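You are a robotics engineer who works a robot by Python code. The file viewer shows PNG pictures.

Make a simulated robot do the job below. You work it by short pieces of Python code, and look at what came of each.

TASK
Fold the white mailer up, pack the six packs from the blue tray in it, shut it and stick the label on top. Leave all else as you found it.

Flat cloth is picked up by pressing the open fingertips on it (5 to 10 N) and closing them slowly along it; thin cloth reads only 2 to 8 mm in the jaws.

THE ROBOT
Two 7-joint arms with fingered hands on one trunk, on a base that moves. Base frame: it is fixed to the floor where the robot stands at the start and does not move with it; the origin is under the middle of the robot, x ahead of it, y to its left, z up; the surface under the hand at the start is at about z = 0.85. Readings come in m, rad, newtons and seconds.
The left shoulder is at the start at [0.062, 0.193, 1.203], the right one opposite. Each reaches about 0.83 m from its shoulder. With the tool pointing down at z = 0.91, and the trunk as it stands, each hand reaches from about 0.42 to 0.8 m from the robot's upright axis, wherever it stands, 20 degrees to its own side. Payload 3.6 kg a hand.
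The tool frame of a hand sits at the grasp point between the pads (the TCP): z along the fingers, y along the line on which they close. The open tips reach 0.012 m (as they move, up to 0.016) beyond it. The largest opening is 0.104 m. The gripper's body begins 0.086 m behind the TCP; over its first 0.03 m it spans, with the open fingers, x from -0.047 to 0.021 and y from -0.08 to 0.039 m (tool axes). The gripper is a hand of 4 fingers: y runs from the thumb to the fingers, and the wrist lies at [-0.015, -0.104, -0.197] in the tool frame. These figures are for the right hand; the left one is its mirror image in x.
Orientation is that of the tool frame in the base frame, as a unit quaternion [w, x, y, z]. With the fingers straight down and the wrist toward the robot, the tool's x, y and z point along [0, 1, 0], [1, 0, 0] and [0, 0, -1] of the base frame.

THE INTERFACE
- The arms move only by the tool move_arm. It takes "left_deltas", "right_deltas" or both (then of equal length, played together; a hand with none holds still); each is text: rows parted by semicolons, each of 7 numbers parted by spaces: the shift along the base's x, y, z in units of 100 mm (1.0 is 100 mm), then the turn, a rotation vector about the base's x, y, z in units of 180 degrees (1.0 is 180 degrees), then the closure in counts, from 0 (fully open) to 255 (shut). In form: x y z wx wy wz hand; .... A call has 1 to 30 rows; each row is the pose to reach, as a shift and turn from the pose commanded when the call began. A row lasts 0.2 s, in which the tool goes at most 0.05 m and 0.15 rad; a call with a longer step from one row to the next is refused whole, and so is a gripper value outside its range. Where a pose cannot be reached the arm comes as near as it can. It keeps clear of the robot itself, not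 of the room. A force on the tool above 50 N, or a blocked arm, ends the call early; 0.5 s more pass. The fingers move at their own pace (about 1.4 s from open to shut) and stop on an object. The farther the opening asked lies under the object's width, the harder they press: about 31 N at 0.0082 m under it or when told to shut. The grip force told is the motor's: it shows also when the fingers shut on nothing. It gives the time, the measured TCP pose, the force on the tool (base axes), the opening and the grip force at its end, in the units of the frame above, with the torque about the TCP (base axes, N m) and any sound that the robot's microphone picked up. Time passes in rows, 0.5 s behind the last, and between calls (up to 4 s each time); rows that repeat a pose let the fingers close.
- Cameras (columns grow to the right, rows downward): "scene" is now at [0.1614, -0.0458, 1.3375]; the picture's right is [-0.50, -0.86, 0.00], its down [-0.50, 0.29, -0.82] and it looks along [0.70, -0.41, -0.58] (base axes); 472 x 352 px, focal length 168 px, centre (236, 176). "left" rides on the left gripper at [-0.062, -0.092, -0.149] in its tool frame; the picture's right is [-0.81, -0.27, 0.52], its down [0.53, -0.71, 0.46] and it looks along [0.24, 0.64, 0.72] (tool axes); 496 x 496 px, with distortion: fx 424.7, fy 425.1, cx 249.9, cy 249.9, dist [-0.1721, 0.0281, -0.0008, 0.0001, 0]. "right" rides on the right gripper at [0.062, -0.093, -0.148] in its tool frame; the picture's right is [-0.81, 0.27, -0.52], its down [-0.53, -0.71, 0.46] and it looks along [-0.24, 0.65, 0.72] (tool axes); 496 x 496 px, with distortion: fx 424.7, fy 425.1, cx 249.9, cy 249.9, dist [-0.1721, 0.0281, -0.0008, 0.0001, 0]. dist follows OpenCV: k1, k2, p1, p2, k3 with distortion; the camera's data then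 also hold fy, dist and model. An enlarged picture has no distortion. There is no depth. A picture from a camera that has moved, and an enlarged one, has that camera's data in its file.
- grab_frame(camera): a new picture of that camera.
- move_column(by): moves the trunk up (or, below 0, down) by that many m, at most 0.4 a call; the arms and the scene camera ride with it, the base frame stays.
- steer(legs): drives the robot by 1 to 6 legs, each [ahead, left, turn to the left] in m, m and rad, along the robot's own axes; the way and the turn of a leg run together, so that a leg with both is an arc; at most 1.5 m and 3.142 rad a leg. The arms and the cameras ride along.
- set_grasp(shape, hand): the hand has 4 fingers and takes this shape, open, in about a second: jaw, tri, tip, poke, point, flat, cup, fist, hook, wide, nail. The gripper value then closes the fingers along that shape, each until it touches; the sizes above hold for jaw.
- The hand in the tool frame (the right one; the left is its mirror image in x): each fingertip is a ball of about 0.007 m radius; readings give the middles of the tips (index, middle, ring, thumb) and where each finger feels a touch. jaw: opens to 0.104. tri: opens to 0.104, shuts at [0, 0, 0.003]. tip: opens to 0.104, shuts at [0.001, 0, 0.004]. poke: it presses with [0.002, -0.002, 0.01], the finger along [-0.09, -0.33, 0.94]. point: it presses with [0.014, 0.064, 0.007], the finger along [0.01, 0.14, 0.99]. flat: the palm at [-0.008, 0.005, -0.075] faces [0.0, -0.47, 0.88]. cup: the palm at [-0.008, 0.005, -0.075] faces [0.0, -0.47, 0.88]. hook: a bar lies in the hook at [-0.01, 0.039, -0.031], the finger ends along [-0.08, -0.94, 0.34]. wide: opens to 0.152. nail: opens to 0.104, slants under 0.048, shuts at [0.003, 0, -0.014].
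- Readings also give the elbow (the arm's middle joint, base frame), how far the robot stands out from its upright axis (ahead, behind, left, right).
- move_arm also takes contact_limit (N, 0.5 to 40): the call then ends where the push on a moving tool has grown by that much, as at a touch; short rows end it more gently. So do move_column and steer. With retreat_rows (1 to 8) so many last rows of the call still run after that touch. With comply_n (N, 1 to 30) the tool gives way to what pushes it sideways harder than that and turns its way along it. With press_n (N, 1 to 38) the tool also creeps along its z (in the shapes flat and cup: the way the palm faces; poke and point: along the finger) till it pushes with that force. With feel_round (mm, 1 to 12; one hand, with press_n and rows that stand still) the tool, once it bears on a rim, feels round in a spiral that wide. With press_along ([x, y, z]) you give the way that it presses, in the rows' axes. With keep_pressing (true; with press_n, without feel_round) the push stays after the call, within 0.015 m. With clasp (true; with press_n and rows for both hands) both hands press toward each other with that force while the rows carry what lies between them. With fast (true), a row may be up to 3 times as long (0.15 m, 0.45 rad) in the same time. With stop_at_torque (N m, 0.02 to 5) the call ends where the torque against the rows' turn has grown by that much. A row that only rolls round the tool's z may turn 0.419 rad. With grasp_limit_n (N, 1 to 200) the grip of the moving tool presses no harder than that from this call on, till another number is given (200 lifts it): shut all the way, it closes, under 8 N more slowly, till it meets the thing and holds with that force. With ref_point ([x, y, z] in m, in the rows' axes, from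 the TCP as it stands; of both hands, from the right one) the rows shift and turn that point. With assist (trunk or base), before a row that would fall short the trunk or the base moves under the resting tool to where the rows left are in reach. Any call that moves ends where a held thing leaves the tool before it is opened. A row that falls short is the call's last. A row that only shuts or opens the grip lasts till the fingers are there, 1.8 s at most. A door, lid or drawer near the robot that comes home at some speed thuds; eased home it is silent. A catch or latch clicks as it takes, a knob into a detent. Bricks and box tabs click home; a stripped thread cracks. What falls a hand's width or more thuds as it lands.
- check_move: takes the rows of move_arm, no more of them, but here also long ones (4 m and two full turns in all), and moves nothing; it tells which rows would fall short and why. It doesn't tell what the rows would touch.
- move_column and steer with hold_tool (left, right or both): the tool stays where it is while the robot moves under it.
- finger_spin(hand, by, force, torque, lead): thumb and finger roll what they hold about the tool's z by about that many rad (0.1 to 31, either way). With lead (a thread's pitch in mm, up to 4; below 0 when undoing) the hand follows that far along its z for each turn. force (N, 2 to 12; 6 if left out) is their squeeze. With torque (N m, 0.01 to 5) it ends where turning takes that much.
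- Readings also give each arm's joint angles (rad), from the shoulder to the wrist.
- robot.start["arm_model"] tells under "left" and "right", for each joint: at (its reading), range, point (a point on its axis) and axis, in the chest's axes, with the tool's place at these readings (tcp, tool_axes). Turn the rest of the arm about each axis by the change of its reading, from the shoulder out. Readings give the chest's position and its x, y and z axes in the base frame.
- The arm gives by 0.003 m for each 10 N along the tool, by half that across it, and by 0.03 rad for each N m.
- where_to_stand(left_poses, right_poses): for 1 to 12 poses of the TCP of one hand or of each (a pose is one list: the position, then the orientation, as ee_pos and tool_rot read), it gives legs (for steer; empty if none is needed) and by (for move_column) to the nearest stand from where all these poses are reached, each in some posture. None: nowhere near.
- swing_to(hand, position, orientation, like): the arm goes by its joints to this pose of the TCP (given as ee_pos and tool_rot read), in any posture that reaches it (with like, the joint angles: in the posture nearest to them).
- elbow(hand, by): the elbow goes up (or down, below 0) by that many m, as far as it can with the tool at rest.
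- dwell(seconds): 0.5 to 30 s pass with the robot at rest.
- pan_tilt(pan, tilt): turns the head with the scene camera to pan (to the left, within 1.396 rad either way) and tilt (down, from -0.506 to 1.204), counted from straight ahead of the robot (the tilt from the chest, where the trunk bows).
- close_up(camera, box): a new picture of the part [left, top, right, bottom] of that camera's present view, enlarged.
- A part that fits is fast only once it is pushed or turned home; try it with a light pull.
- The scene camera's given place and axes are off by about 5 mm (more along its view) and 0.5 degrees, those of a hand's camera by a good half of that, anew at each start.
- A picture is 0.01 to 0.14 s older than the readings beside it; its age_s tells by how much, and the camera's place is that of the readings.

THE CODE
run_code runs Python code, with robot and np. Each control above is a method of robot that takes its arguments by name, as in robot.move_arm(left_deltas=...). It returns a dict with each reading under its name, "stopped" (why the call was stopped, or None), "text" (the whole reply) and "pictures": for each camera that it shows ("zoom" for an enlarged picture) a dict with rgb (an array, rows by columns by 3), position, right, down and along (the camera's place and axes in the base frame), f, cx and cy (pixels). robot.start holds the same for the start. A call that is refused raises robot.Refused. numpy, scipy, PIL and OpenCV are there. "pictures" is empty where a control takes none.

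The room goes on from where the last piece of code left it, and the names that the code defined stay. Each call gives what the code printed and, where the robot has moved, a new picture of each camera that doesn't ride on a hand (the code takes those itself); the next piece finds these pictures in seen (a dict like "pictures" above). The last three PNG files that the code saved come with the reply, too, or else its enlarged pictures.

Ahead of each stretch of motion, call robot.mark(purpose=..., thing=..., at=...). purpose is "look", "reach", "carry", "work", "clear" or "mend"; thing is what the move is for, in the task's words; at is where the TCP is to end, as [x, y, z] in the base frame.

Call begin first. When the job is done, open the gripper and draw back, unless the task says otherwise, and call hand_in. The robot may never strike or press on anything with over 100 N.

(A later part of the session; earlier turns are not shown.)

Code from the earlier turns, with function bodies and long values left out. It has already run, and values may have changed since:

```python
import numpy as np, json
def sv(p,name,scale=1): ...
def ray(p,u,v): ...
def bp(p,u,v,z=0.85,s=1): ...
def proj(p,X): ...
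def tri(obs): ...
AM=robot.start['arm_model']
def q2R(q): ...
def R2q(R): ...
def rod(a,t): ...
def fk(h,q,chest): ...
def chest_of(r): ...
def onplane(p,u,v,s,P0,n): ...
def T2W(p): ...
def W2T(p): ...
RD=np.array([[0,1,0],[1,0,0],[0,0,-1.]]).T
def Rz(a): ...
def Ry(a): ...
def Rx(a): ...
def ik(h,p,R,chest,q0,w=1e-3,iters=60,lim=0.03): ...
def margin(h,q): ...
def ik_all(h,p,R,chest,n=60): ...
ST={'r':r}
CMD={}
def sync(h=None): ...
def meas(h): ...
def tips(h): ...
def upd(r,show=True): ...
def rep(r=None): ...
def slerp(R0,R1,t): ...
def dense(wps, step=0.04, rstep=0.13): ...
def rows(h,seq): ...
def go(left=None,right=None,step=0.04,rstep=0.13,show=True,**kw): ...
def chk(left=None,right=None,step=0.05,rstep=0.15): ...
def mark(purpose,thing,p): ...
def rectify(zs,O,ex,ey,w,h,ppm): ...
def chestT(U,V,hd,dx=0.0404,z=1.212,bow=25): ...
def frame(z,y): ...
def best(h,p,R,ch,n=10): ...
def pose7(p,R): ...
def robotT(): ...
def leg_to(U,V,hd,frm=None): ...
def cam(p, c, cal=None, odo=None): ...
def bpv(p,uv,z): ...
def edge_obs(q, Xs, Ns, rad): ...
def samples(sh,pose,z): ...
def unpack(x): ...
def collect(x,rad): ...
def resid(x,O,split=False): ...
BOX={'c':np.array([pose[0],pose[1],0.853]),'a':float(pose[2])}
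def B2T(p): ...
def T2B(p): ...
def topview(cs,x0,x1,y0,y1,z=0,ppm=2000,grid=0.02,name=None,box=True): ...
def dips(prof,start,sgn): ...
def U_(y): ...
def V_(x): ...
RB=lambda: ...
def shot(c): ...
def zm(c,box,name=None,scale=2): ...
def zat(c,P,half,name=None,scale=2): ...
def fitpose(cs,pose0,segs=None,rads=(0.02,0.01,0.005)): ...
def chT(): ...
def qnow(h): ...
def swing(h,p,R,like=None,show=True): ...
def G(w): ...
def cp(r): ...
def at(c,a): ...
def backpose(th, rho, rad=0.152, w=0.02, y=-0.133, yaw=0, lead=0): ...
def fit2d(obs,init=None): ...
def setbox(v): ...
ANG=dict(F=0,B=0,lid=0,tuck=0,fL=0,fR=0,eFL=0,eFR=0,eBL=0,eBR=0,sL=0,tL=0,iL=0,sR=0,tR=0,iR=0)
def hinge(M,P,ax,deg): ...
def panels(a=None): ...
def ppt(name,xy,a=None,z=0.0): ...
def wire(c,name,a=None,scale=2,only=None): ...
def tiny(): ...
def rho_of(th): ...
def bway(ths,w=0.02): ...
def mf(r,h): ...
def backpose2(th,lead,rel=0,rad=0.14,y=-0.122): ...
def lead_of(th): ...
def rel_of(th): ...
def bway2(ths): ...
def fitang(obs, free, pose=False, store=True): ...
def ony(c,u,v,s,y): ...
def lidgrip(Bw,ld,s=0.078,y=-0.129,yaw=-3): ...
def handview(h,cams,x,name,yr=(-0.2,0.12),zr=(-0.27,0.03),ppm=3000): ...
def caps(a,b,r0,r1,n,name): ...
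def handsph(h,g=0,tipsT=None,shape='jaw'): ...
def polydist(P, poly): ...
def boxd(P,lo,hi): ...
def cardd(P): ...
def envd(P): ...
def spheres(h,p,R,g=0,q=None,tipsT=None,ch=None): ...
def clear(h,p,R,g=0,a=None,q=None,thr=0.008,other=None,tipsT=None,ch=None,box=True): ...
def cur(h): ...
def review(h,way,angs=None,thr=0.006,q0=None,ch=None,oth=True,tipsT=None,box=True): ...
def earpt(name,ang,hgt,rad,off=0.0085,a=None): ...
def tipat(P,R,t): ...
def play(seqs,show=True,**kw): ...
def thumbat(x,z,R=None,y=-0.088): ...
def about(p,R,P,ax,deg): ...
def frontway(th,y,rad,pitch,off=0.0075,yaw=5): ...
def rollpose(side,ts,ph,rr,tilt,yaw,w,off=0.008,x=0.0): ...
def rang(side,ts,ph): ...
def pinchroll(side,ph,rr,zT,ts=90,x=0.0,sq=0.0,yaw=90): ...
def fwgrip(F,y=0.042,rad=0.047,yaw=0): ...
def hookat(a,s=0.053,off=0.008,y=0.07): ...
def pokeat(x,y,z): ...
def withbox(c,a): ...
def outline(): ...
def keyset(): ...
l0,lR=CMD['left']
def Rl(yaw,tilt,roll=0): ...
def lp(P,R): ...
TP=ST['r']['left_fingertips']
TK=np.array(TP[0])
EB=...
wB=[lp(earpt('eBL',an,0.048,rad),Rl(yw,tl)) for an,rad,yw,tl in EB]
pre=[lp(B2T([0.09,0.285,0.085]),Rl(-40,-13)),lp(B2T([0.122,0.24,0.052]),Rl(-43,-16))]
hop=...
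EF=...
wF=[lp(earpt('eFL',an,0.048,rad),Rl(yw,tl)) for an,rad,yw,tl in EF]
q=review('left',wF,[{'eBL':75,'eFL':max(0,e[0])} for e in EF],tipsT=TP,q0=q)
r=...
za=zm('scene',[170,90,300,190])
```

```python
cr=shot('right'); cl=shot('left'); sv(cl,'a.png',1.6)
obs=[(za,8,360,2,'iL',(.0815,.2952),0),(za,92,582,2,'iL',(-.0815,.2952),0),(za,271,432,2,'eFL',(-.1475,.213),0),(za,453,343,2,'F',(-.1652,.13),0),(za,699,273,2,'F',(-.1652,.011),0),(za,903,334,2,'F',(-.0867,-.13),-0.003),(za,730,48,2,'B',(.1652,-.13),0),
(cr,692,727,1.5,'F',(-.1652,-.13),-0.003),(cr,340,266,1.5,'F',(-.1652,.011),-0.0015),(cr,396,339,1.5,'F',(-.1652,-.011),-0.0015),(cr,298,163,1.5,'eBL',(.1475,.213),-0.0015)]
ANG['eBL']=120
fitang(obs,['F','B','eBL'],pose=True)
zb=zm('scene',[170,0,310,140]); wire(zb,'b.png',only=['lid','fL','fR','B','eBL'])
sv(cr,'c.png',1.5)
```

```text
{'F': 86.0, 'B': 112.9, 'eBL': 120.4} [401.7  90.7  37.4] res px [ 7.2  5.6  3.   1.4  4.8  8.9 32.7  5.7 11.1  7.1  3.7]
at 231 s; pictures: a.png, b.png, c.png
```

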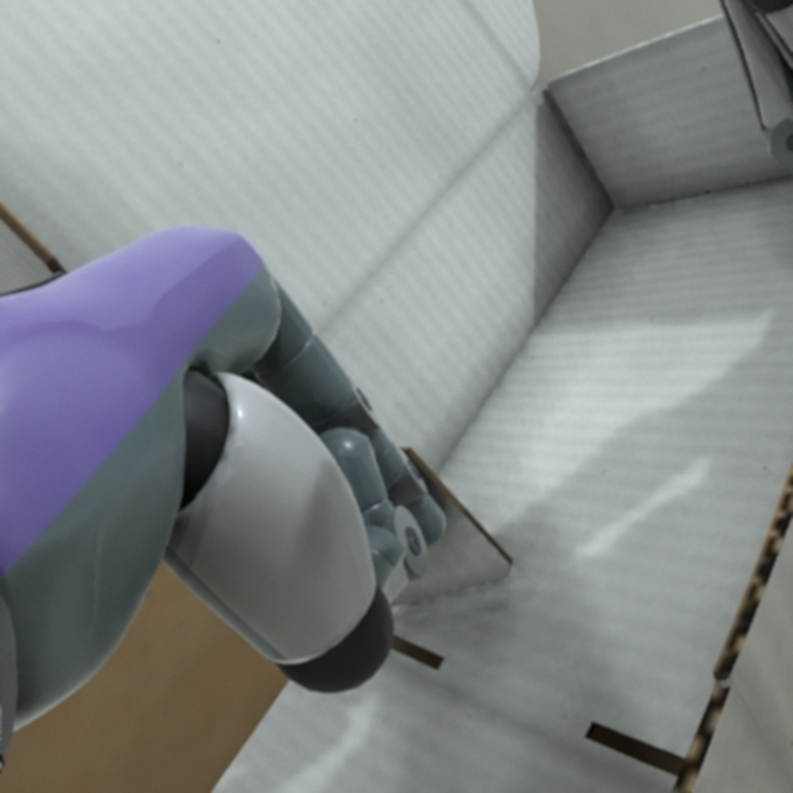

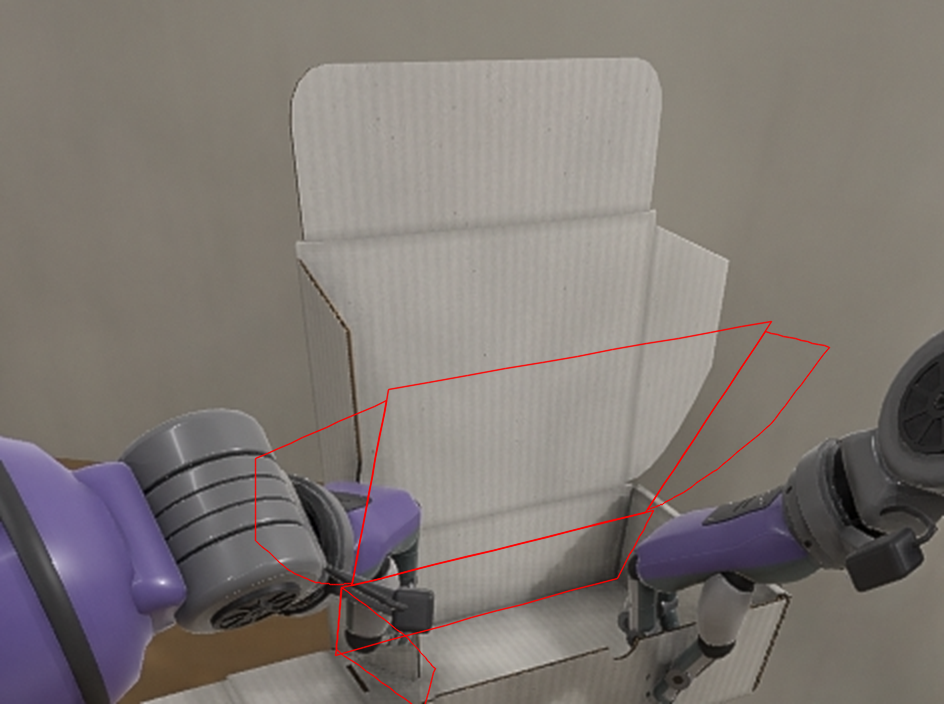

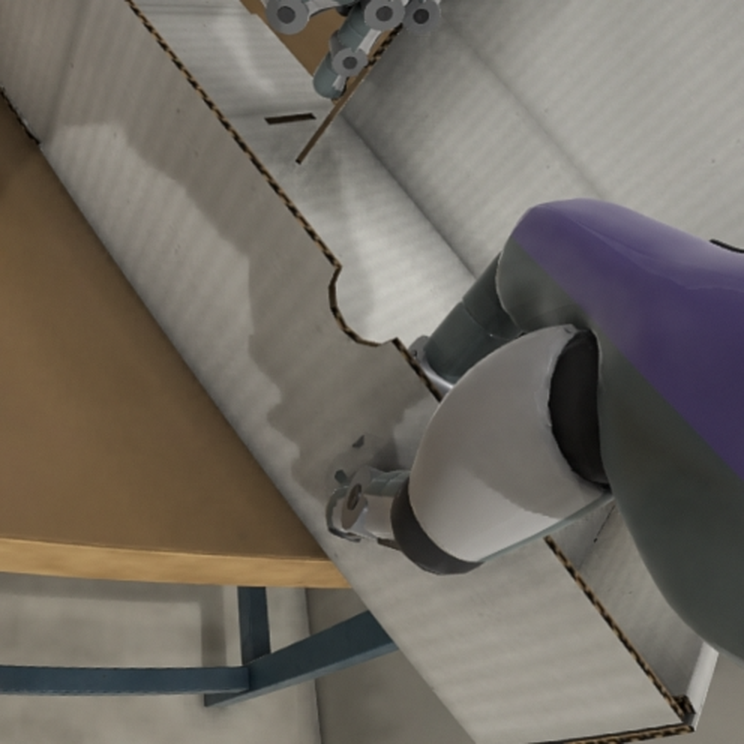

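```python
obs=[(za,8,360,2,'iL',(.0815,.2952),0),(za,92,582,2,'iL',(-.0815,.2952),0),(za,271,432,2,'eFL',(-.1475,.213),0),(za,453,343,2,'F',(-.1652,.13),0),(za,699,273,2,'F',(-.1652,.011),0),(za,903,334,2,'F',(-.0867,-.13),-0.003),(za,730,48,2,'B',(.1652,-.13),0),
(cr,692,727,1.5,'F',(-.1652,-.13),-0.003),(cr,340,266,1.5,'F',(-.1652,.011),-0.0015),(cr,396,339,1.5,'F',(-.1652,-.011),-0.0015),(cr,298,163,1.5,'eBL',(.091,.213),-0.0015),
(zb,297,243,2,'lid',(.335,.1224),0),(zb,655,210,2,'lid',(.335,-.1224),0),(zb,348,332,2,'fL',(.305,.1916),0),(zb,728,260,2,'fR',(.305,-.1916),0),(cl,511,563,1.6,'eBL',(.091,.213),-0.0015),(cl,408,449,1.6,'eBL',(.1475,.213),-0.0015)]
ANG.update(eBL=120,B=84,lid=5,fL=100)
fitang(obs,['F','B','lid','eBL','fL'],pose=True)
wire(zb,'b.png',only=['lid','fL','fR','B','eBL']); wire(cl,'a.png',scale=1.6)
print(margin('right',qnow('right')).round(2), AM['right']['rg'])
for d in (10,20,30):
    p,R=CMD['right']; q,e=ik('right',p,Rz(d)@R,chT(),qnow('right')); print(d,q.round(2),round(e,4),margin('right',q).min().round(2))
```

```text
{'F': 87.7, 'B': 84.7, 'lid': -0.9, 'eBL': 113.3, 'fL': 92.4} [400.7  88.7  36.6] res px [ 9.7  4.1  5.7  4.   5.7  4.5  4.6  7.3  9.5  5.9  7.1 13.   4.7  5.6  2.2  7.1  3.7]
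[1.08 0.96 1.26 1.07 1.17 1.03 2.43] [[-1.1519  2.9671]
 [-0.4014  2.5656]
 [-2.5656  2.5656]
 [ 0.0349  2.5133]
 [-2.8623  2.8623]
 [-2.0071  2.0071]
 [-3.002   3.002 ]]
10 [ 1.88  0.49 -1.26  0.93  1.82 -1.11 -0.88] 0.0 0.89
20 [ 1.91  0.38 -1.23  0.7   1.9  -1.26 -1.16] 0.0 0.67
30 [ 2.    0.13 -1.22  0.16  1.94 -1.48 -1.56] 0.0011 0.12
at 231 s; pictures: b.png, a.png
```

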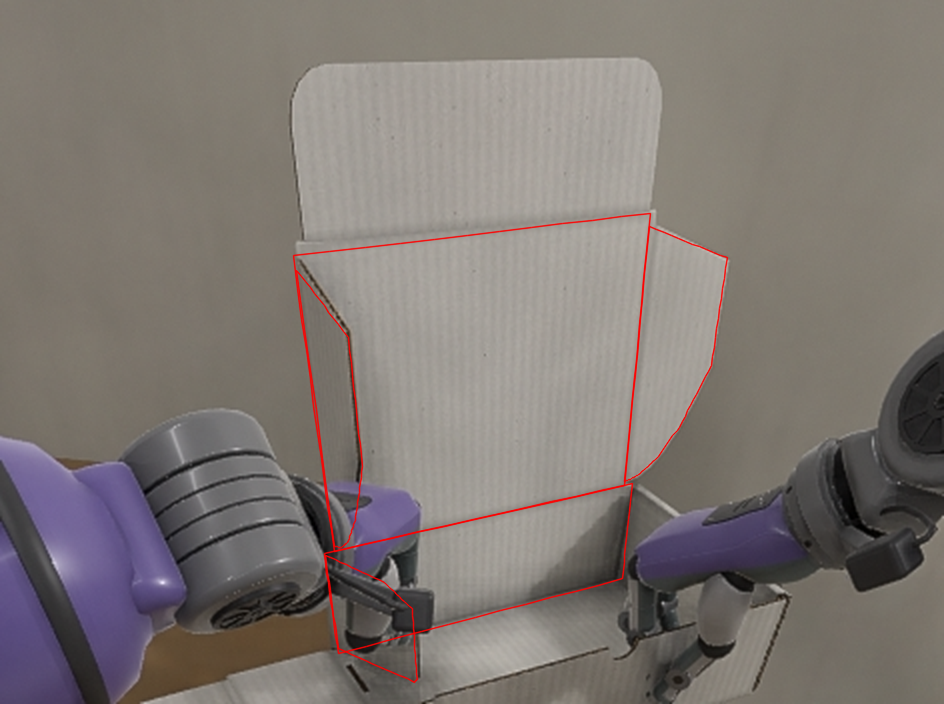

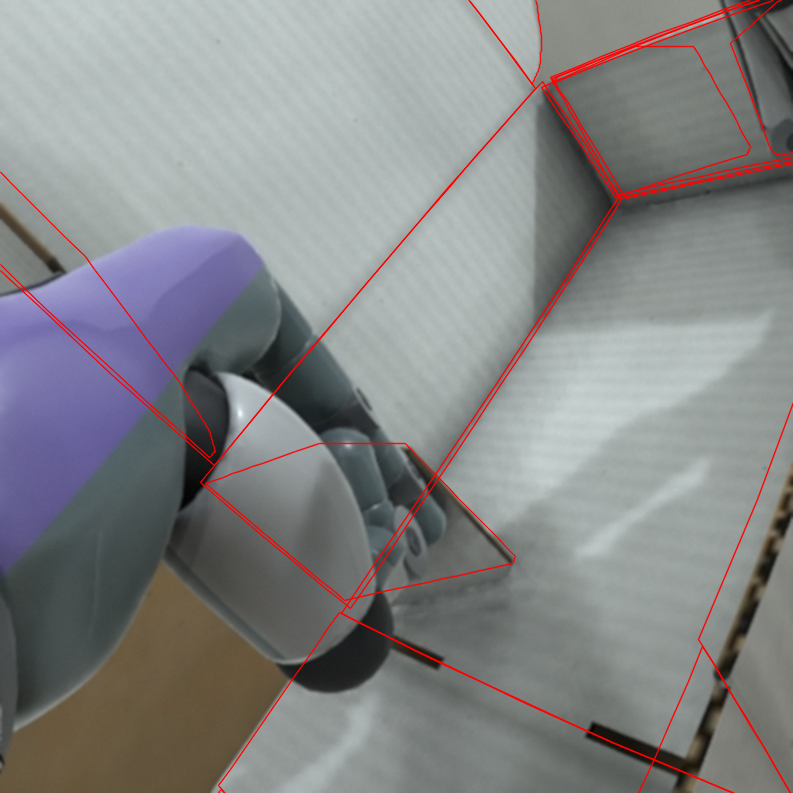

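```python
ANG.update(B=84,lid=0,F=86)
l0,lR=CMD['left']; print(T2B(l0+lR@TK))
EB=[(116,0.07,-42,-30),(128,0.068,-42,-38),(140,0.068,-42,-42),(151,0.068,-42,-42)]
wB=[lp(earpt('eBL',an,0.045,rad,off=0.009),Rl(yw,tl)) for an,rad,yw,tl in EB]
q=review('left',wB,[{'eBL':e[0],'fL':92} for e in EB],tipsT=TP,thr=0.008)
print()
def flappt(side,ang,s,h,face,a=None,off=0.0085):
    sg=1 if side=='L' else -1
    return ppt('f'+side,(.1652+s,sg*(.1224+h)),{**(a or {}),'f'+side:ang},off if face=='in' else -0.003-off)
rel=[lp(earpt('eBL',128,0.05,0.07,off=0.009),Rl(-42,-40)),lp(B2T([0.018,0.112,0.072]),Rl(-42,-36)),lp(B2T([0.012,0.11,0.125]),Rl(-40,-32)),lp(B2T([0.025,0.115,0.185]),Rl(-38,-30))]
q=review('left',rel,[{'eBL':a,'fL':52} for a in (128,100,75,75)],tipsT=TP,thr=0.008,q0=q)
print()
FL=[(62,-36,-30),(40,-36,-30),(15,-38,-30),(-10,-42,-30),(-35,-48,-30)]
wU=[lp(flappt('L',an,0.118,0.058,'in'),Rl(yw,tl)) for an,yw,tl in FL]
q=review('left',wU,[{'eBL':75,'fL':min(52,e[0])} for e in FL],tipsT=TP,thr=0.008,q0=q)
tiny()
```

```text
[0.0131 0.1106 0.0513]
0 [0.026 0.11  0.052] m0.93  {'fL:middleP': 5, 'eBL:indexP': 7, 'eBL:index': 1, 'eBL:indexTip': 2}
1 [0.034 0.098 0.052] m0.96  {'disp:forearm': 27, 'disp:elbow': 25, 'label:elbow': 25, 'fL:middleP': 7, 'fL:ringP': 4, 'eBL:index': 3, 'eBL:indexTip': 2}
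2 [0.042 0.086 0.051] m0.93  {'disp:forearm': 20, 'disp:elbow': 11, 'label:elbow': 13, 'fL:middleP': 7, 'fL:ringP': -4, 'fL:palm': 0, 'eBL:index': 4, 'eBL:indexTip': 2}
3 [0.051 0.077 0.05 ] m0.90  {'disp:forearm': 24, 'disp:elbow': 13, 'label:elbow': 15, 'fL:ringP': -5, 'fL:palm': -12, 'eBL:index': 4, 'eBL:indexTip': 2, 'eBL:ringP': 6}

0 [0.033 0.097 0.057] m0.94  {'disp:forearm': 25, 'disp:elbow': 22, 'label:elbow': 22, 'eBL:index': 3, 'eBL:indexTip': 2}
1 [0.02  0.114 0.074] m0.83  {'eBL:index': 2, 'eBL:indexTip': -3}
2 [0.014 0.112 0.127] m0.80  {}
3 [0.027 0.117 0.187] m0.85  {}

0 [0.054 0.143 0.202] m0.88  {'fL:ringP': 2, 'fL:ring': 6}
1 [0.065 0.162 0.201] m0.87  {'fL:indexP': 7, 'fL:index': 2, 'fL:indexTip': 1}
2 [0.085 0.177 0.199] m0.93  {'fL:indexP': 7, 'fL:index': 2, 'fL:indexTip': 2}
3 [0.11  0.183 0.196] m0.96  {'fL:indexP': 6, 'fL:index': 2, 'fL:indexTip': 1}
4 [0.135 0.177 0.193] m0.93  {'fL:indexP': 5, 'fL:index': 2, 'fL:indexTip': 2}
at 231 s; pictures: none.png
```

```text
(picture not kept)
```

```python
EB=[(117,0.07,-40,-27),(129,0.068,-38,-31),(140,0.068,-36,-33),(151,0.068,-36,-33)]
wB=[lp(earpt('eBL',an,0.048,rad,off=0.009),Rl(yw,tl)) for an,rad,yw,tl in EB]
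q=review('left',wB,[{'eBL':e[0],'fL':100} for e in EB],tipsT=TP,thr=0.008)
ok=all(all(v>=25 for k,v in clear('left',*w,q=ik('left',w[0],w[1],chT(),qnow('left'))[0],tipsT=TP,other=cur('right'),box=False).items() if not k.startswith('table')) for w in wB)
print(ok)
if ok:
    mark('work','white mailer',wB[-1][0])
    r=go(left=wB+[wB[-1]]*2,step=0.02); print(mf(r,'left'),mf(r,'right'))
    cl=shot('left'); cr=shot('right'); zb=zm('scene',[160,10,320,190],'b.png'); sv(cl,'a.png',1.6); sv(cr,'c.png',1.5)
```

```text
0 [0.027 0.109 0.055] m0.95  {'fL:middleP': 2, 'eBL:index': 1, 'eBL:indexTip': 2}
1 [0.035 0.097 0.055] m0.94  {'fL:middleP': 0, 'fL:ringP': 2, 'fL:palm': 3, 'eBL:index': 2, 'eBL:indexTip': 2}
2 [0.042 0.086 0.054] m0.89  {'fL:middleP': 1, 'fL:ringP': -8, 'fL:palm': -3, 'eBL:index': 2, 'eBL:indexTip': 2}
3 [0.052 0.077 0.053] m0.85  {'fL:ringP': -4, 'fL:palm': -13, 'eBL:index': 3, 'eBL:indexTip': 2, 'eBL:ringP': 6}
True
  >> left_mean force: [-0.32, 0.11, 0.09]
  >> left_touch: [[0.0044, 0.0039, 0.0106], -, -, -]
  >> right_mean force: [0.54, -0.08, 0.23]
  >> right_touch: [[0.008, 0.0019, 0.0053], [-0.0102, -0.0028, 0.0013], [-0.0253, -0.0097, -0.0025], [-0.0001, -0.0027, 0.0026]]
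  >> left joints allow a turn about the tool's z of: [0.698, -1.745]
  >> stops so far: 1
t 232.5 stopped None
L p [0.3933 0.1813 0.9068] F [-0.1  0.1 -0.2] w 0.0 g 0.0 q [ 1.71  0.45 -1.3   1.42  0.13 -0.85  1.2 ] elb [-0.03  0.37  1.02]
R p [0.3479 0.0078 0.887 ] F [ 1.2 -0.4 -0.3] w 0.0001 g 31.1 q [ 1.88  0.56 -1.31  1.11  1.7  -0.98 -0.57] elb [ 0.07 -0.26  1.07]
[-0.2707  0.203   0.09  ] [ 0.4893 -0.2421  0.23  ]
at 233 s; pictures: scene, b.png, a.png, c.png
```

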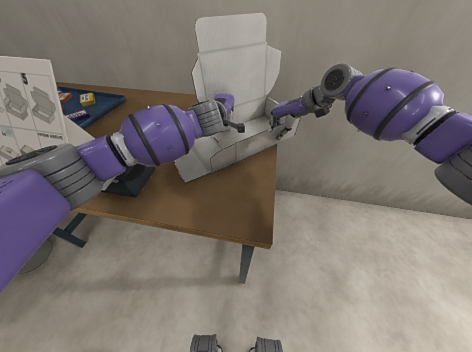

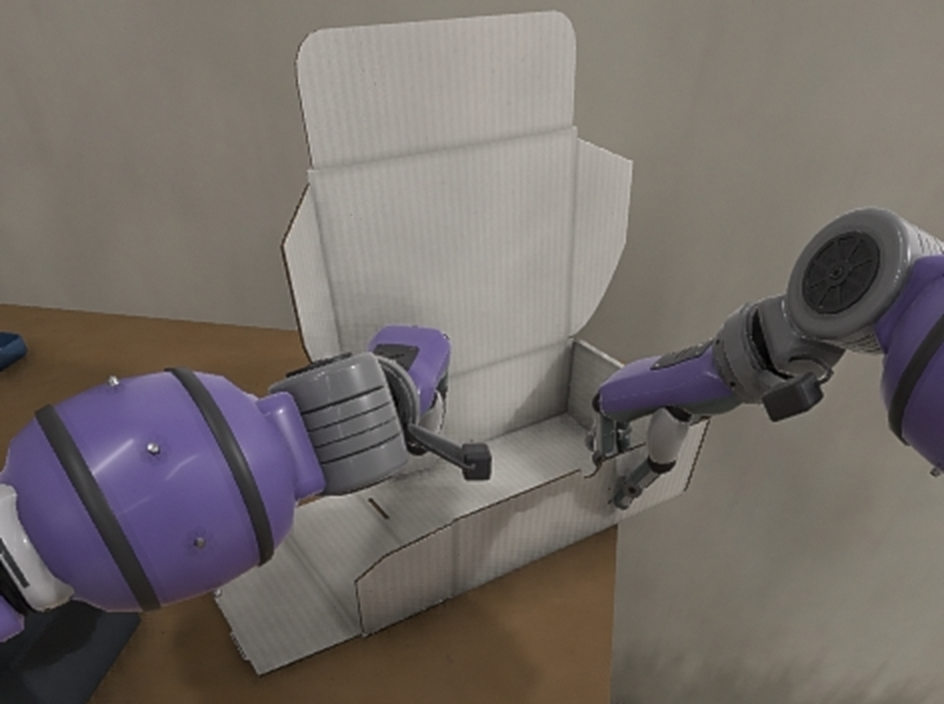

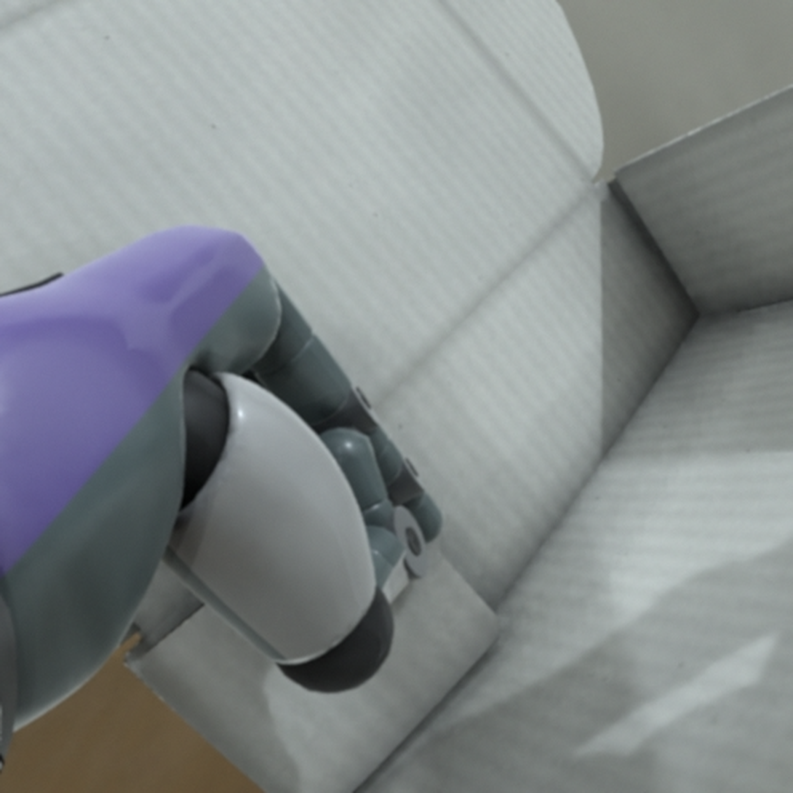

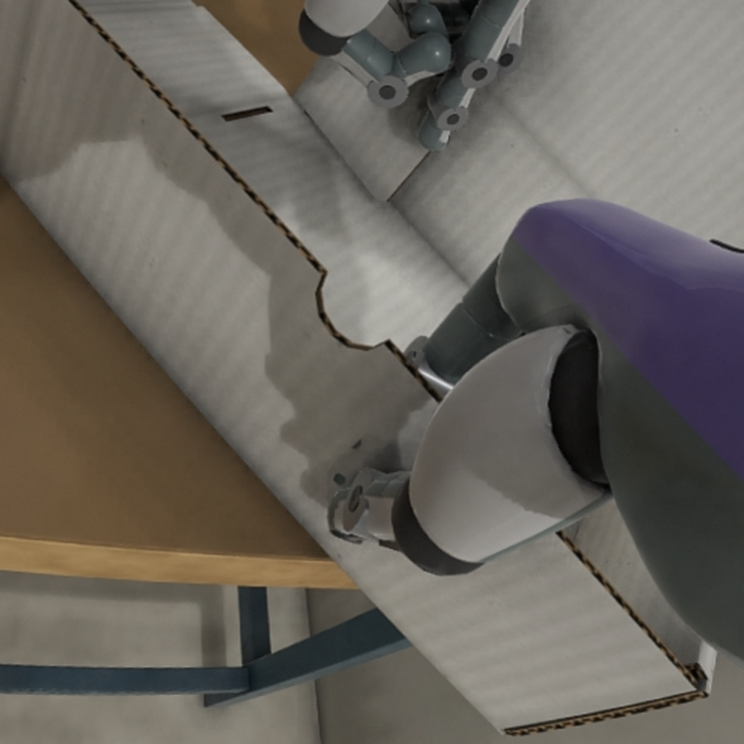

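```python
obs=[(zb,259,674,2,'iL',(-.0815,.2952),0),(zb,357,580,2,'eFL',(-.1475,.213),0),(zb,452,521,2,'F',(-.1652,.13),0),(zb,686,492,2,'F',(-.0867,-.13),-0.003),(zb,575,339,2,'B',(.1652,-.13),0),
(cr,706,695,1.5,'F',(-.1652,-.13),-0.003),(cr,324,272,1.5,'F',(-.1652,.011),-0.0015),(cr,388,342,1.5,'F',(-.1652,-.011),-0.0015),(cr,386,202,1.5,'eBL',(.091,.213),-0.0015),(cr,506,733,1.5,'F',(-.0867,-.13),-0.003),
(zb,308,170,2,'lid',(.338,.1224),0),(zb,577,127,2,'lid',(.338,-.1224),0),(zb,283,246,2,'fL',(.305,.1916),0),(zb,633,160,2,'fR',(.305,-.1916),0),(cl,498,630,1.6,'eBL',(.091,.213),-0.0015)]
ANG.update(eBL=150,fL=50)
fitang(obs,['F','B','lid','eBL','fL'],pose=True)
wire(zb,'b.png'); print(T2B(tips('left')[0]))
```

```text
{'F': 90.3, 'B': 88.8, 'lid': -7.3, 'eBL': 173.7, 'fL': 45.4} [386.3  93.3  44.4] res px [ 4.   1.9  3.3  4.3  1.5 12.8  6.2  3.1  4.3 12.7  1.2  2.6  0.3  1.  15.2]
[0.0683 0.0538 0.0525]
at 233 s; pictures: b.png
```

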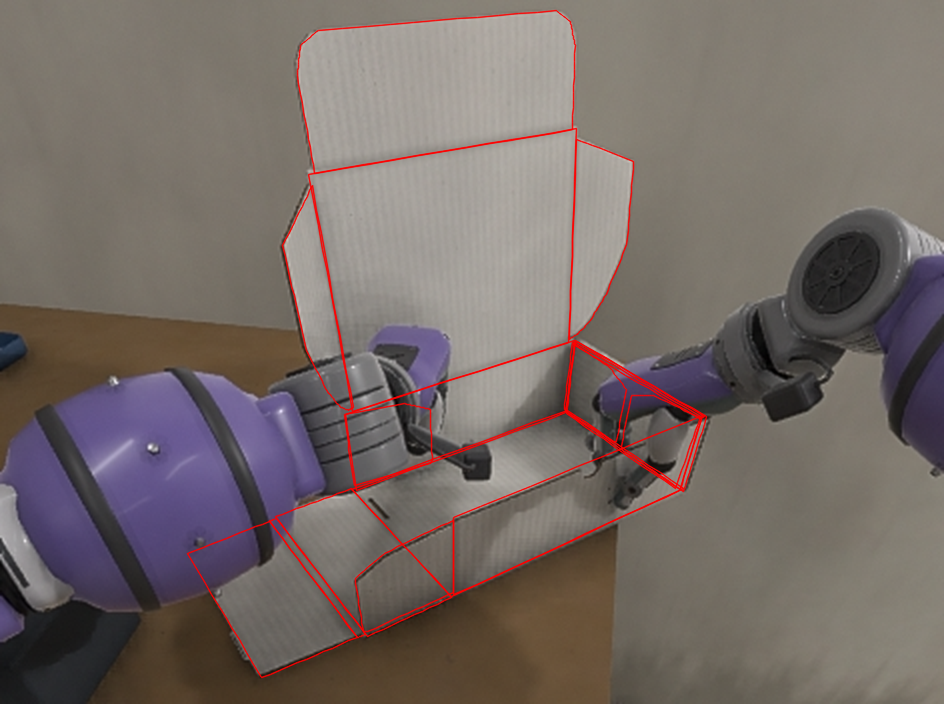

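```python
ANG.update(F=88,B=87,lid=-5.5)
rel=[lp(earpt('eBL',147,0.052,0.072,off=0.009),Rl(-43,-32)),lp(earpt('eBL',122,0.06,0.072,off=0.009),Rl(-43,-30)),lp(B2T([0.014,0.12,0.09]),Rl(-42,-28)),lp(B2T([0.016,0.118,0.14]),Rl(-40,-28)),lp(B2T([0.035,0.125,0.188]),Rl(-38,-28))]
FL=[(52,-36,-30),(35,-36,-30),(15,-38,-30),(-5,-42,-30),(-22,-46,-30),(-38,-48,-30)]
wU=[lp(flappt('L',an,0.118,0.057,'in'),Rl(yw,tl)) for an,yw,tl in FL]
q=review('left',rel+wU,[{'eBL':a,'fL':45} for a in (147,122,90,90,90)]+[{'eBL':90,'fL':min(45,e[0])} for e in FL],tipsT=TP,thr=0.005)
mark('mend','white mailer',wU[-1][0])
r=go(left=rel+wU[:3],step=0.035,show=False); print(r['stopped'],r.get('left_touch'))
r=go(left=wU[3:]+[wU[-1]]*2,step=0.012,contact_limit=3); print(mf(r,'left'),mf(r,'right'))
ANG.update(eBL=90,fL=-38)
zb=zm('scene',[160,10,320,190]); wire(zb,'b.png'); cl=shot('left'); sv(cl,'a.png',1.5)
```

```text
0 [0.044 0.077 0.055] m0.91  {'eBL:index': 2, 'eBL:indexTip': 2}
1 [0.026 0.102 0.064] m0.79  {'eBL:index': 2, 'eBL:indexTip': 2}
2 [0.016 0.121 0.092] m0.69  {}
3 [0.018 0.12  0.142] m0.69  {}
4 [0.037 0.127 0.19 ] m0.71  {}
5 [0.06  0.151 0.203] m0.71  {'fL:ringP': 4}
6 [0.07  0.165 0.202] m0.70  {'fL:index': 2, 'fL:indexTip': 2}
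7 [0.086 0.177 0.199] m0.72  {'fL:index': 2, 'fL:indexTip': 2}
8 [0.106 0.182 0.196] m0.79  {'fL:index': 2, 'fL:indexTip': 2}
9 [0.123 0.18  0.194] m0.88  {'fL:index': 2, 'fL:indexTip': 2}
10 [0.138 0.175 0.192] m0.98  {'fL:indexP': 5, 'fL:index': 2, 'fL:indexTip': 2}
None [[0.0024, 0.0023, 0.0101], None, None, None]
  >> left_mean force: [-0.37, -0.4, 0.11]
  >> left_touch: [[0.0034, 0.0032, 0.0095], -, -, -]
  >> right_mean force: [0.64, 0.99, 1.04]
  >> right_touch: [[0.0073, 0.0032, 0.0045], [-0.0089, -0.0029, 0.0017], [-0.0255, -0.0095, -0.0023], [-0.0005, -0.0037, 0.0025]]
  >> left joints allow a turn about the tool's z of: [1.396, -2.269]
  >> stops so far: 1
t 238.0 stopped None
L p [0.3613 0.313  1.0456] F [ 0.5 -1.6  0. ] w 0.0 g 0.0 q [ 1.92  0.8  -1.16  1.54  0.78 -0.82  0.67] elb [-0.08  0.46  1.09]
R p [0.3474 0.0088 0.8864] F [ 1.1  1.7 -0.2] w 0.0001 g 31.3 q [ 1.88  0.56 -1.3   1.11  1.7  -0.98 -0.57] elb [ 0.07 -0.26  1.07]
[-0.5068 -0.2001  0.11  ] [1.0059 0.6147 1.04  ]
at 238 s; pictures: scene, b.png, a.png
```

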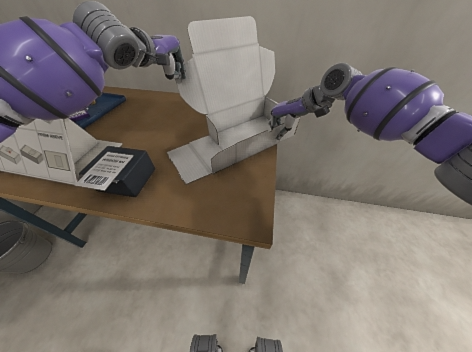

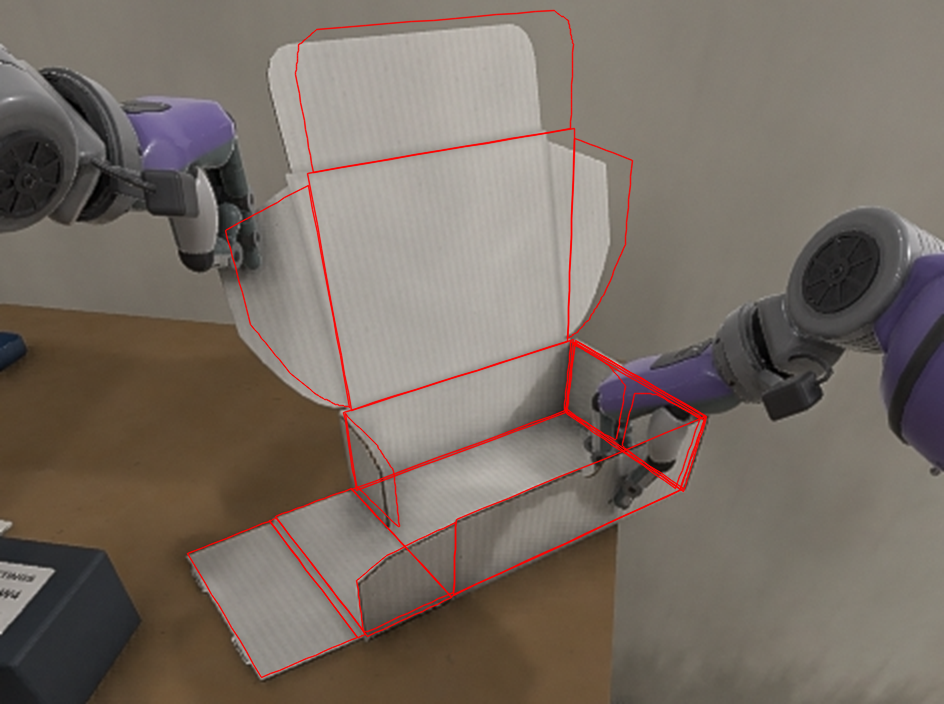

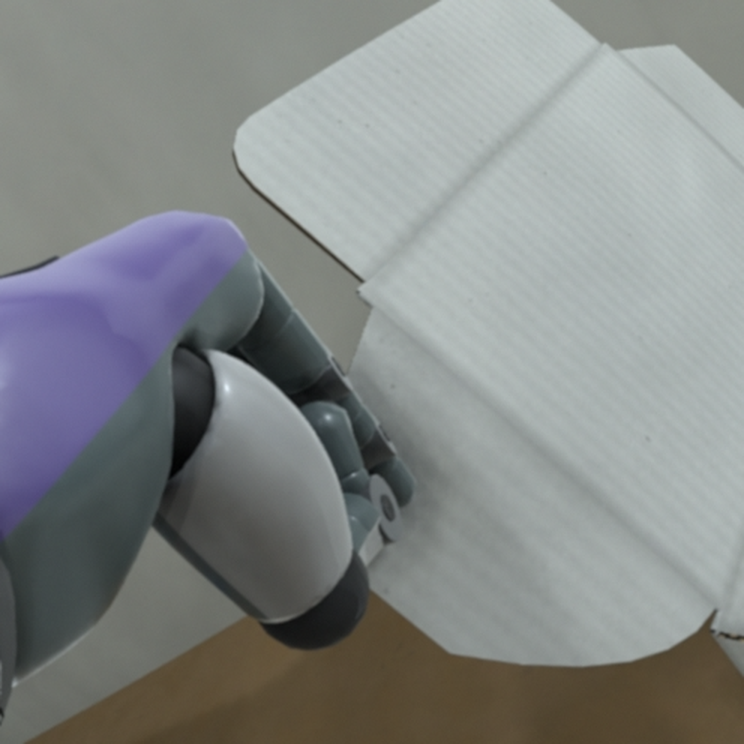

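```python
obs=[(zb,286,174,2,'lid',(.338,.1224),0),(zb,546,131,2,'lid',(.338,-.1224),0),(zb,607,164,2,'fR',(.305,-.1916),0),(zb,240,334,2,'fL',(.239,.1916),0),(cl,361,290,1.5,'lid',(.338,.1224),0),(cl,604,44,1.5,'lid',(.338,-.1224),0),(cl,448,652,1.5,'fL',(.239,.1916),0),(zb,388,526,2,'eBL',(.091,.213),-0.0015),(zb,574,339,2,'B',(.1652,-.13),0)]
fitang(obs,['B','lid','fL','eBL'])
print(T2B(tips('left')[0]))
tiny()
```

```text
{'B': 85.8, 'lid': -17.4, 'fL': -20.2, 'eBL': 83.8}  res px [2.7 2.1 1.3 2.9 5.  2.  7.  3.9 1.8]
[0.1361 0.1703 0.1913]
at 238 s; pictures: none.png
```

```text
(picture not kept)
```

```python
wU2=[lp(flappt('L',an,0.118,0.057,'in',{'lid':l}),Rl(-48,-32)) for an,l in ((-30,-21),(-40,-24))]
hop=[lp(B2T([0.125,0.18,0.19]),Rl(-50,-30)),lp(B2T([0.075,0.192,0.18]),Rl(-55,-27)),lp(B2T([0.0,0.205,0.145]),Rl(-66,-23)),lp(B2T([-0.07,0.21,0.108]),Rl(-77,-20)),lp(B2T([-0.112,0.206,0.092]),Rl(-84,-20)),lp(B2T([-0.125,0.198,0.066]),Rl(-86,-20))]
EF=[(-12,0.068,-86,-20),(12,0.068,-85,-20),(38,0.068,-82,-20),(64,0.068,-78,-20),(90,0.068,-76,-20),(115,0.068,-76,-20),(138,0.068,-78,-20),(157,0.068,-82,-20),(172,0.068,-86,-20)]
wF=[lp(earpt('eFL',an,0.048,rad),Rl(yw,tl)) for an,rad,yw,tl in EF]
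q=review('left',wU2+hop+wF,[{'lid':-21,'fL':-30},{'lid':-24,'fL':-40}]+[{'lid':-12,'fL':0}]*6+[{'eFL':max(0,e[0]),'lid':-12,'fL':0} for e in EF],tipsT=TP,thr=0.005)
tiny()
```

```text
0 [0.163 0.178 0.177] m1.06  {'fL:index': 4, 'fL:indexTip': 2}
1 [0.176 0.174 0.169] m1.08  {'fL:index': 4, 'fL:indexTip': 2}
2 [0.127 0.181 0.192] m0.93  {'fL:indexP': 3, 'fL:index': -6, 'fL:indexTip': -7}
3 [0.078 0.193 0.182] m0.75  {}
4 [0.003 0.205 0.147] m0.55  {}
5 [-0.067  0.21   0.11 ] m0.41  {}
6 [-0.109  0.205  0.094] m0.35  {}
7 [-0.122  0.197  0.068] m0.36  {}
8 [-0.11   0.194  0.048] m0.43  {'eFL:ringP': 1}
9 [-0.081  0.198  0.049] m0.50  {'eFL:indexP': 4, 'eFL:index': 0, 'eFL:indexTip': 2}
10 [-0.052  0.189  0.05 ] m0.59  {'eFL:indexP': 3, 'eFL:index': -2, 'eFL:indexTip': 1}
11 [-0.029  0.168  0.05 ] m0.69  {'eFL:indexP': 3, 'eFL:index': -3, 'eFL:indexTip': 1}
12 [-0.018  0.14   0.051] m0.79  {'eFL:indexP': 4, 'eFL:index': -3, 'eFL:indexTip': 2}
13 [-0.02   0.11   0.051] m0.87  {'eFL:index': -3, 'eFL:indexTip': 2}
14 [-0.033  0.086  0.05 ] m0.92  {'eFL:index': -2, 'eFL:indexTip': 1}
15 [-0.05   0.071  0.05 ] m0.95  {'eFL:index': -1, 'eFL:indexTip': 2}
16 [-0.066  0.063  0.049] m0.96  {'eFL:index': 0, 'eFL:indexTip': 1}
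at 238 s; pictures: none.png
```

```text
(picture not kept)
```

```python
mark('mend','white mailer',wU2[-1][0])
r=go(left=wU2,step=0.02,show=False)
mark('reach','white mailer',wF[0][0])
r=go(left=hop+wF[:1],step=0.045,rstep=0.14,show=False); print(r['stopped'],r.get('left_touch'))
if not r.get('bad'):
    mark('work','white mailer',wF[-2][0])
    r=go(left=wF[1:-1]+[wF[-2]],step=0.035); print(mf(r,'left'),mf(r,'right'))
ANG.update(eFL=157,fL=0,lid=-12)
zb=zm('scene',[160,10,320,190]); wire(zb,'b.png'); cr=shot('right'); sv(cr,'a.png',1.5)
```

```text
None None
  >> right_touch: [[0.0075, 0.002, 0.0047], [-0.0093, -0.0034, 0.0022], [-0.0245, -0.0065, -0.0028], [-0.0009, -0.0046, 0.0033]]
  >> left joints allow a turn about the tool's z of: [1.396, -2.793]
  >> stops so far: 1
t 244.1 stopped None
L p [0.3018 0.1076 0.9045] F [ 1.3  2.3 -0.6] w 0.0 g 0.0 q [ 1.8   0.59 -1.35  1.57  1.09 -0.63  0.26] elb [-0.04  0.41  1.05]
R p [0.3474 0.0085 0.886 ] F [ 1.  -0.1 -1. ] w 0.0001 g 31.3 q [ 1.88  0.56 -1.3   1.1   1.7  -0.98 -0.58] elb [ 0.06 -0.26  1.07]
[ 2.5826  0.7552 -0.6   ] [ 0.6377 -0.7506 -1.    ]
at 244 s; pictures: scene, b.png, a.png
```

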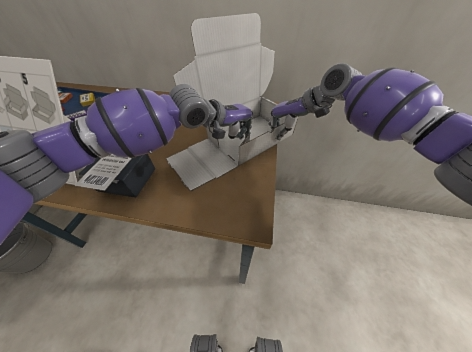

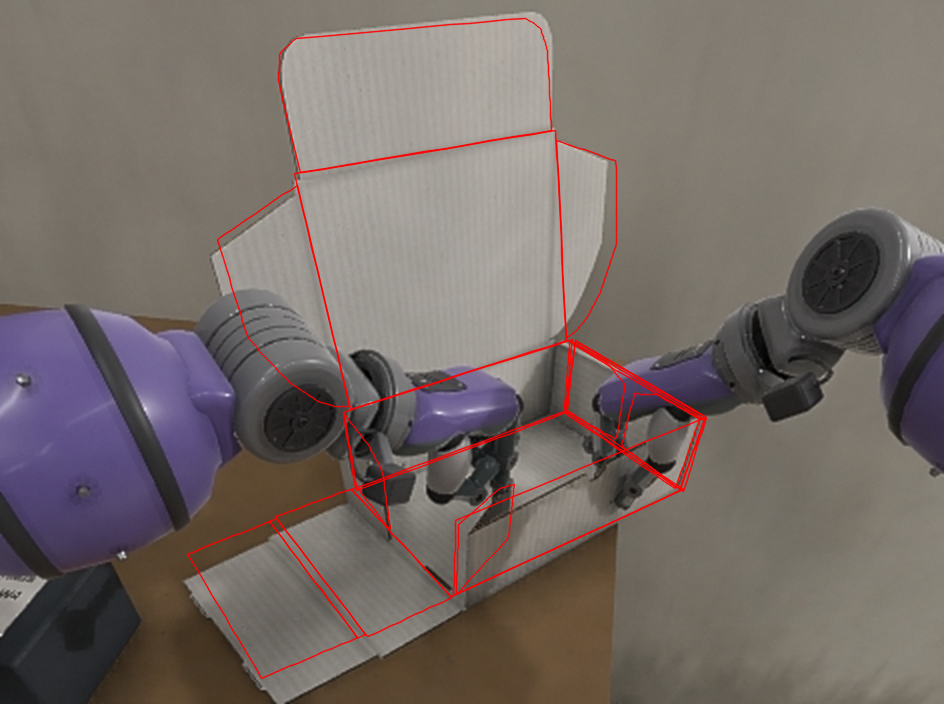

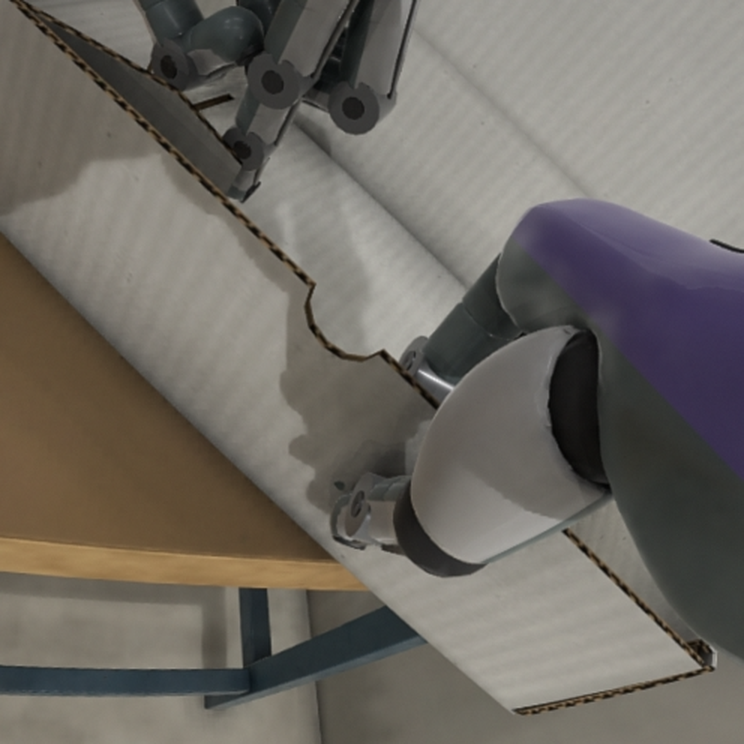

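```python
obs=[(zb,184,580,2,'iL',(.0815,.2952),0),(zb,381,657,2,'sL',(-.088,.2115),0),(zb,467,607,2,'F',(-.0867,.13),-0.003),(zb,556,343,2,'B',(.1652,-.13),0),
(cr,712,668,1.5,'F',(-.1652,-.13),-0.003),(cr,313,285,1.5,'F',(-.1652,.011),-0.0015),(cr,382,352,1.5,'F',(-.1652,-.011),-0.0015),(cr,515,712,1.5,'F',(-.0867,-.13),-0.003),(cr,156,73,1.5,'eFL',(-.159,.188),-0.0015),
(zb,294,175,2,'lid',(.338,.1224),0),(zb,555,130,2,'lid',(.338,-.1224),0),(zb,210,256,2,'fL',(.305,.1916),0),(zb,607,161,2,'fR',(.305,-.1916),0),(zb,389,541,2,'eBL',(.091,.213),-0.0015)]
fitang(obs,['F','B','lid','eBL','eFL','fL'],pose=True)
print(T2B(tips('left')[0]),T2B(meas('right')[0]))
BOX0=dict(BOX)
def floorpress(x=0.0,y=-0.05,yaw=5,z=0.011): return B2T([x,y,z]),RB()@Rz(yaw)@RD
def keyset():
    k={}
    k['hold']=('right',*floorpress())
    k['hook']=('left',*rollpose('L',0,0,0.104,48,108,0.104,0.03)[:2]); k['in']=('left',*rollpose('L',0,0,0.058,48,108,0.104,0.03)[:2])
    k['r45']=('left',*rollpose('L',45,0,0.055,44,98,0.104)[:2]); k['r90']=('left',*rollpose('L',90,0,0.055,36,90,0.104)[:2])
    k['p50']=('left',*pinchroll('L',50,0.048,0.065)[:2]); k['p180']=('left',*pinchroll('L',180,0.047,0.031)[:2])
    k['top']=('right',B2T([-0.06,0.128,0.09]),RB()@Rz(-10)@Ry(-25)@RD)
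    return k
withbox((0.195,0.09),57); K=keyset()
for st in [(-0.51,0.015,8.4),(-0.51,-0.03,13),(-0.50,-0.09,17.4)]:
    ch=chestT(*st,dx=0.06,z=1.139,bow=31); o={}
    for n,(h,p,R) in K.items():
        wr=p+R@np.array([0.015 if h=='left' else -0.015,-0.104,-0.197]); s_=fk(h,AM[h]['q0'],ch)[2][1]
        q,e=ik(h,p,R,ch,qnow(h)); o[n]='%.2f/%.2f'%(margin(h,q).min() if e<1e-3 else -1,np.linalg.norm(wr-s_))
    print(st,o)
BOX.update(BOX0); tiny()
```

```text
{'F': 89.6, 'B': 85.1, 'lid': -1.9, 'eBL': 83.5, 'eFL': 139.1, 'fL': -5.2} [378.1  96.4  49.5] res px [ 0.7  2.   1.3  2.7 14.9  3.7  1.4 12.7 31.9  3.   4.7  1.2  1.   1.8]
[-0.0425  0.0613  0.0483] [-0.0867 -0.0337  0.033 ]
(-0.51, 0.015, 8.4) {'hold': '-1.00/0.62', 'hook': '0.60/0.45', 'in': '0.58/0.46', 'r45': '0.43/0.35', 'r90': '0.41/0.35', 'p50': '0.64/0.40', 'p180': '0.97/0.48', 'top': '0.53/0.38'}
(-0.51, -0.03, 13) {'hold': '-1.00/0.62', 'hook': '0.51/0.48', 'in': '0.50/0.49', 'r45': '0.57/0.39', 'r90': '0.52/0.38', 'p50': '0.75/0.43', 'p180': '0.93/0.49', 'top': '0.54/0.38'}
(-0.5, -0.09, 17.4) {'hold': '-1.00/0.61', 'hook': '0.69/0.52', 'in': '0.46/0.53', 'r45': '0.42/0.43', 'r90': '0.65/0.41', 'p50': '0.86/0.45', 'p180': '0.93/0.51', 'top': '0.57/0.39'}
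at 244 s; pictures: none.png
```

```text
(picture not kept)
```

```python
ANG.update(F=88,eFL=150,lid=-2,fL=-5)
BOX0=dict(BOX); sync('right')
pR,RR=CMD['right']; pRb=T2B(pR); RRb=RB().T@RR
seq=[((0.3781,0.0964),49.5,163),((0.366,0.093),51.5,173),((0.352,0.09),53,174),((0.338,0.088),54,174)]
lw=[];rw=[]
for c,a,e in seq:
    withbox(c,a); lw.append(lp(earpt('eFL',e,0.048,0.064),Rl(-88,-20))); rw.append((B2T(pRb),RB()@RRb,255))
    O=outline(); D=envd(O); print(a,{k:round(float(D[k].min()),3) for k in('disp','label')},clear('left',*lw[-1],a={'eFL':e},tipsT=TP,other=spheres('right',*rw[-1])))
review('left',lw,tipsT=TP,box=False,oth=False); review('right',rw,box=False,oth=False)
c0=robotT(); rel=Rz(-c0[2])@np.array([0.338-c0[0],0.088-c0[1],0]); hd=c0[2]+3
st=np.array([0.195,0.09,0])-Rz(hd)@rel; print(st,hd,leg_to(st[0],st[1],hd))
for t in np.linspace(0,1,6):
    withbox(np.array([0.338,0.088])*(1-t)+np.array([0.195,0.09])*t,54+3*t); O=outline(); D=envd(O); print({k:round(float(D[k].min()),3) for k in('disp','label')},end=' ')
print()
ch=chestT(st[0],st[1],hd,dx=0.06,z=1.139,bow=31)
for n,(h,p,R) in keyset().items():
    q,e=ik(h,p,R,ch,qnow(h)); print(n,round(margin(h,q).min(),2),round(e,3),end='; ')
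print()
for x,y,yw,tl in ((0.0,-0.05,0,-12),(0.01,-0.045,-5,-15),(0.0,-0.04,0,-15)):
    p=B2T([x,y,0.011]); R=RB()@Rz(yw)@Ry(tl)@RD; q,e=ik('right',p,R,ch,qnow('right')); print(q.round(2),round(e,4),clear('right',p,R,215,q=q,ch=ch,thr=0.015))
    S=spheres('right',p,R,215,q,ch=ch)
    for ph,rr,zT in ((50,0.048,0.065),(80,0.05,0.06),(110,0.05,0.051),(140,0.05,0.04)):
        w=pinchroll('L',ph,rr,zT)[:3]; a=spheres('left',*w); print('  ',ph,round(float((np.linalg.norm(a[0][:,None]-S[0][None],axis=2)-a[1][:,None]-S[1]).min()),3),{k:v for k,v in clear('right',p,R,215,a=rang('L',90,ph),thr=0.03).items() if k[:2] in('iL','sL')})
BOX.update(BOX0); tiny()
```

```text
49.5 {'disp': 0.045, 'label': 0.103} {'eFL:indexP': 6, 'eFL:index': -1, 'eFL:indexTip': 2}
51.5 {'disp': 0.035, 'label': 0.096} {'F:indexP': 7, 'F:index': 7, 'eFL:indexP': 6, 'eFL:index': 0, 'eFL:indexTip': 1}
53 {'disp': 0.03, 'label': 0.09} {'F:indexP': 6, 'F:index': 6, 'eFL:indexP': 7, 'eFL:index': 0, 'eFL:indexTip': 1}
54 {'disp': 0.035, 'label': 0.088} {'F:indexP': 6, 'F:index': 6, 'eFL:indexP': 7, 'eFL:index': 0, 'eFL:indexTip': 1}
0 [-0.021  0.048  0.049] m0.89  {}
1 [-0.045  0.05   0.049] m0.80  {}
2 [-0.058  0.058  0.049] m0.72  {}
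3 [-0.069  0.066  0.049] m0.66  {}
0 [-0.059 -0.054  0.033] m0.96  {}
1 [-0.068 -0.05   0.033] m0.99  {}
2 [-0.077 -0.042  0.033] m1.02  {}
3 [-0.087 -0.034  0.033] m1.02  {}
[-0.4709 -0.0122  0.    ] 11.386759687645183 [-0.1422, -0.0087, 0.0524]
{'disp': 0.035, 'label': 0.088} {'disp': 0.036, 'label': 0.087} {'disp': 0.038, 'label': 0.088} {'disp': 0.039, 'label': 0.089} {'disp': 0.045, 'label': 0.09} {'disp': 0.062, 'label': 0.094} 
hold 0.68 0.0; hook 0.55 0.0; in 0.53 0.0; r45 0.4 0.0; r90 0.33 0.0; p50 0.55 0.0; p180 0.85 0.0; top 0.39 0.0; 
[ 1.83  0.46 -1.33  1.04  1.58 -0.72 -0.38] 0.0 {'table:index': 12, 'table:indexTip': 6, 'table:middle': 14, 'table:middleTip': 6, 'table:ringTip': 10, 'table:thumb': 7, 'table:thumbTip': 1, 'base:index': 9, 'base:indexTip': 3, 'base:middle': 11, 'base:middleTip': 3, 'base:ring': 13, 'base:ringTip': 7, 'base:thumb': 4, 'base:thumbTip': -2}
   50 0.112 {}
   80 0.101 {}
   110 0.091 {}
   140 0.088 {}
[ 1.83  0.48 -1.38  1.12  1.44 -0.61 -0.15] 0.0 {'table:index': 13, 'table:indexTip': 7, 'table:middleTip': 7, 'table:ringTip': 11, 'table:thumb': 6, 'table:thumbTip': 0, 'base:index': 10, 'base:indexTip': 4, 'base:middle': 12, 'base:middleTip': 4, 'base:ring': 14, 'base:ringTip': 8, 'base:thumb': 3, 'base:thumbTip': -3}
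   50 0.094 {}
   80 0.084 {}
   110 0.083 {}
   140 0.082 {}
[ 1.8   0.5  -1.33  1.13  1.55 -0.65 -0.33] 0.0 {'table:index': 13, 'table:indexTip': 7, 'table:middleTip': 7, 'table:ringTip': 11, 'table:thumb': 6, 'table:thumbTip': 0, 'base:index': 10, 'base:indexTip': 4, 'base:middle': 12, 'base:middleTip': 4, 'base:ring': 14, 'base:ringTip': 8, 'base:thumb': 3, 'base:thumbTip': -3}
   50 0.111 {}
   80 0.094 {}
   110 0.081 {}
   140 0.078 {}
at 244 s; pictures: none.png
```

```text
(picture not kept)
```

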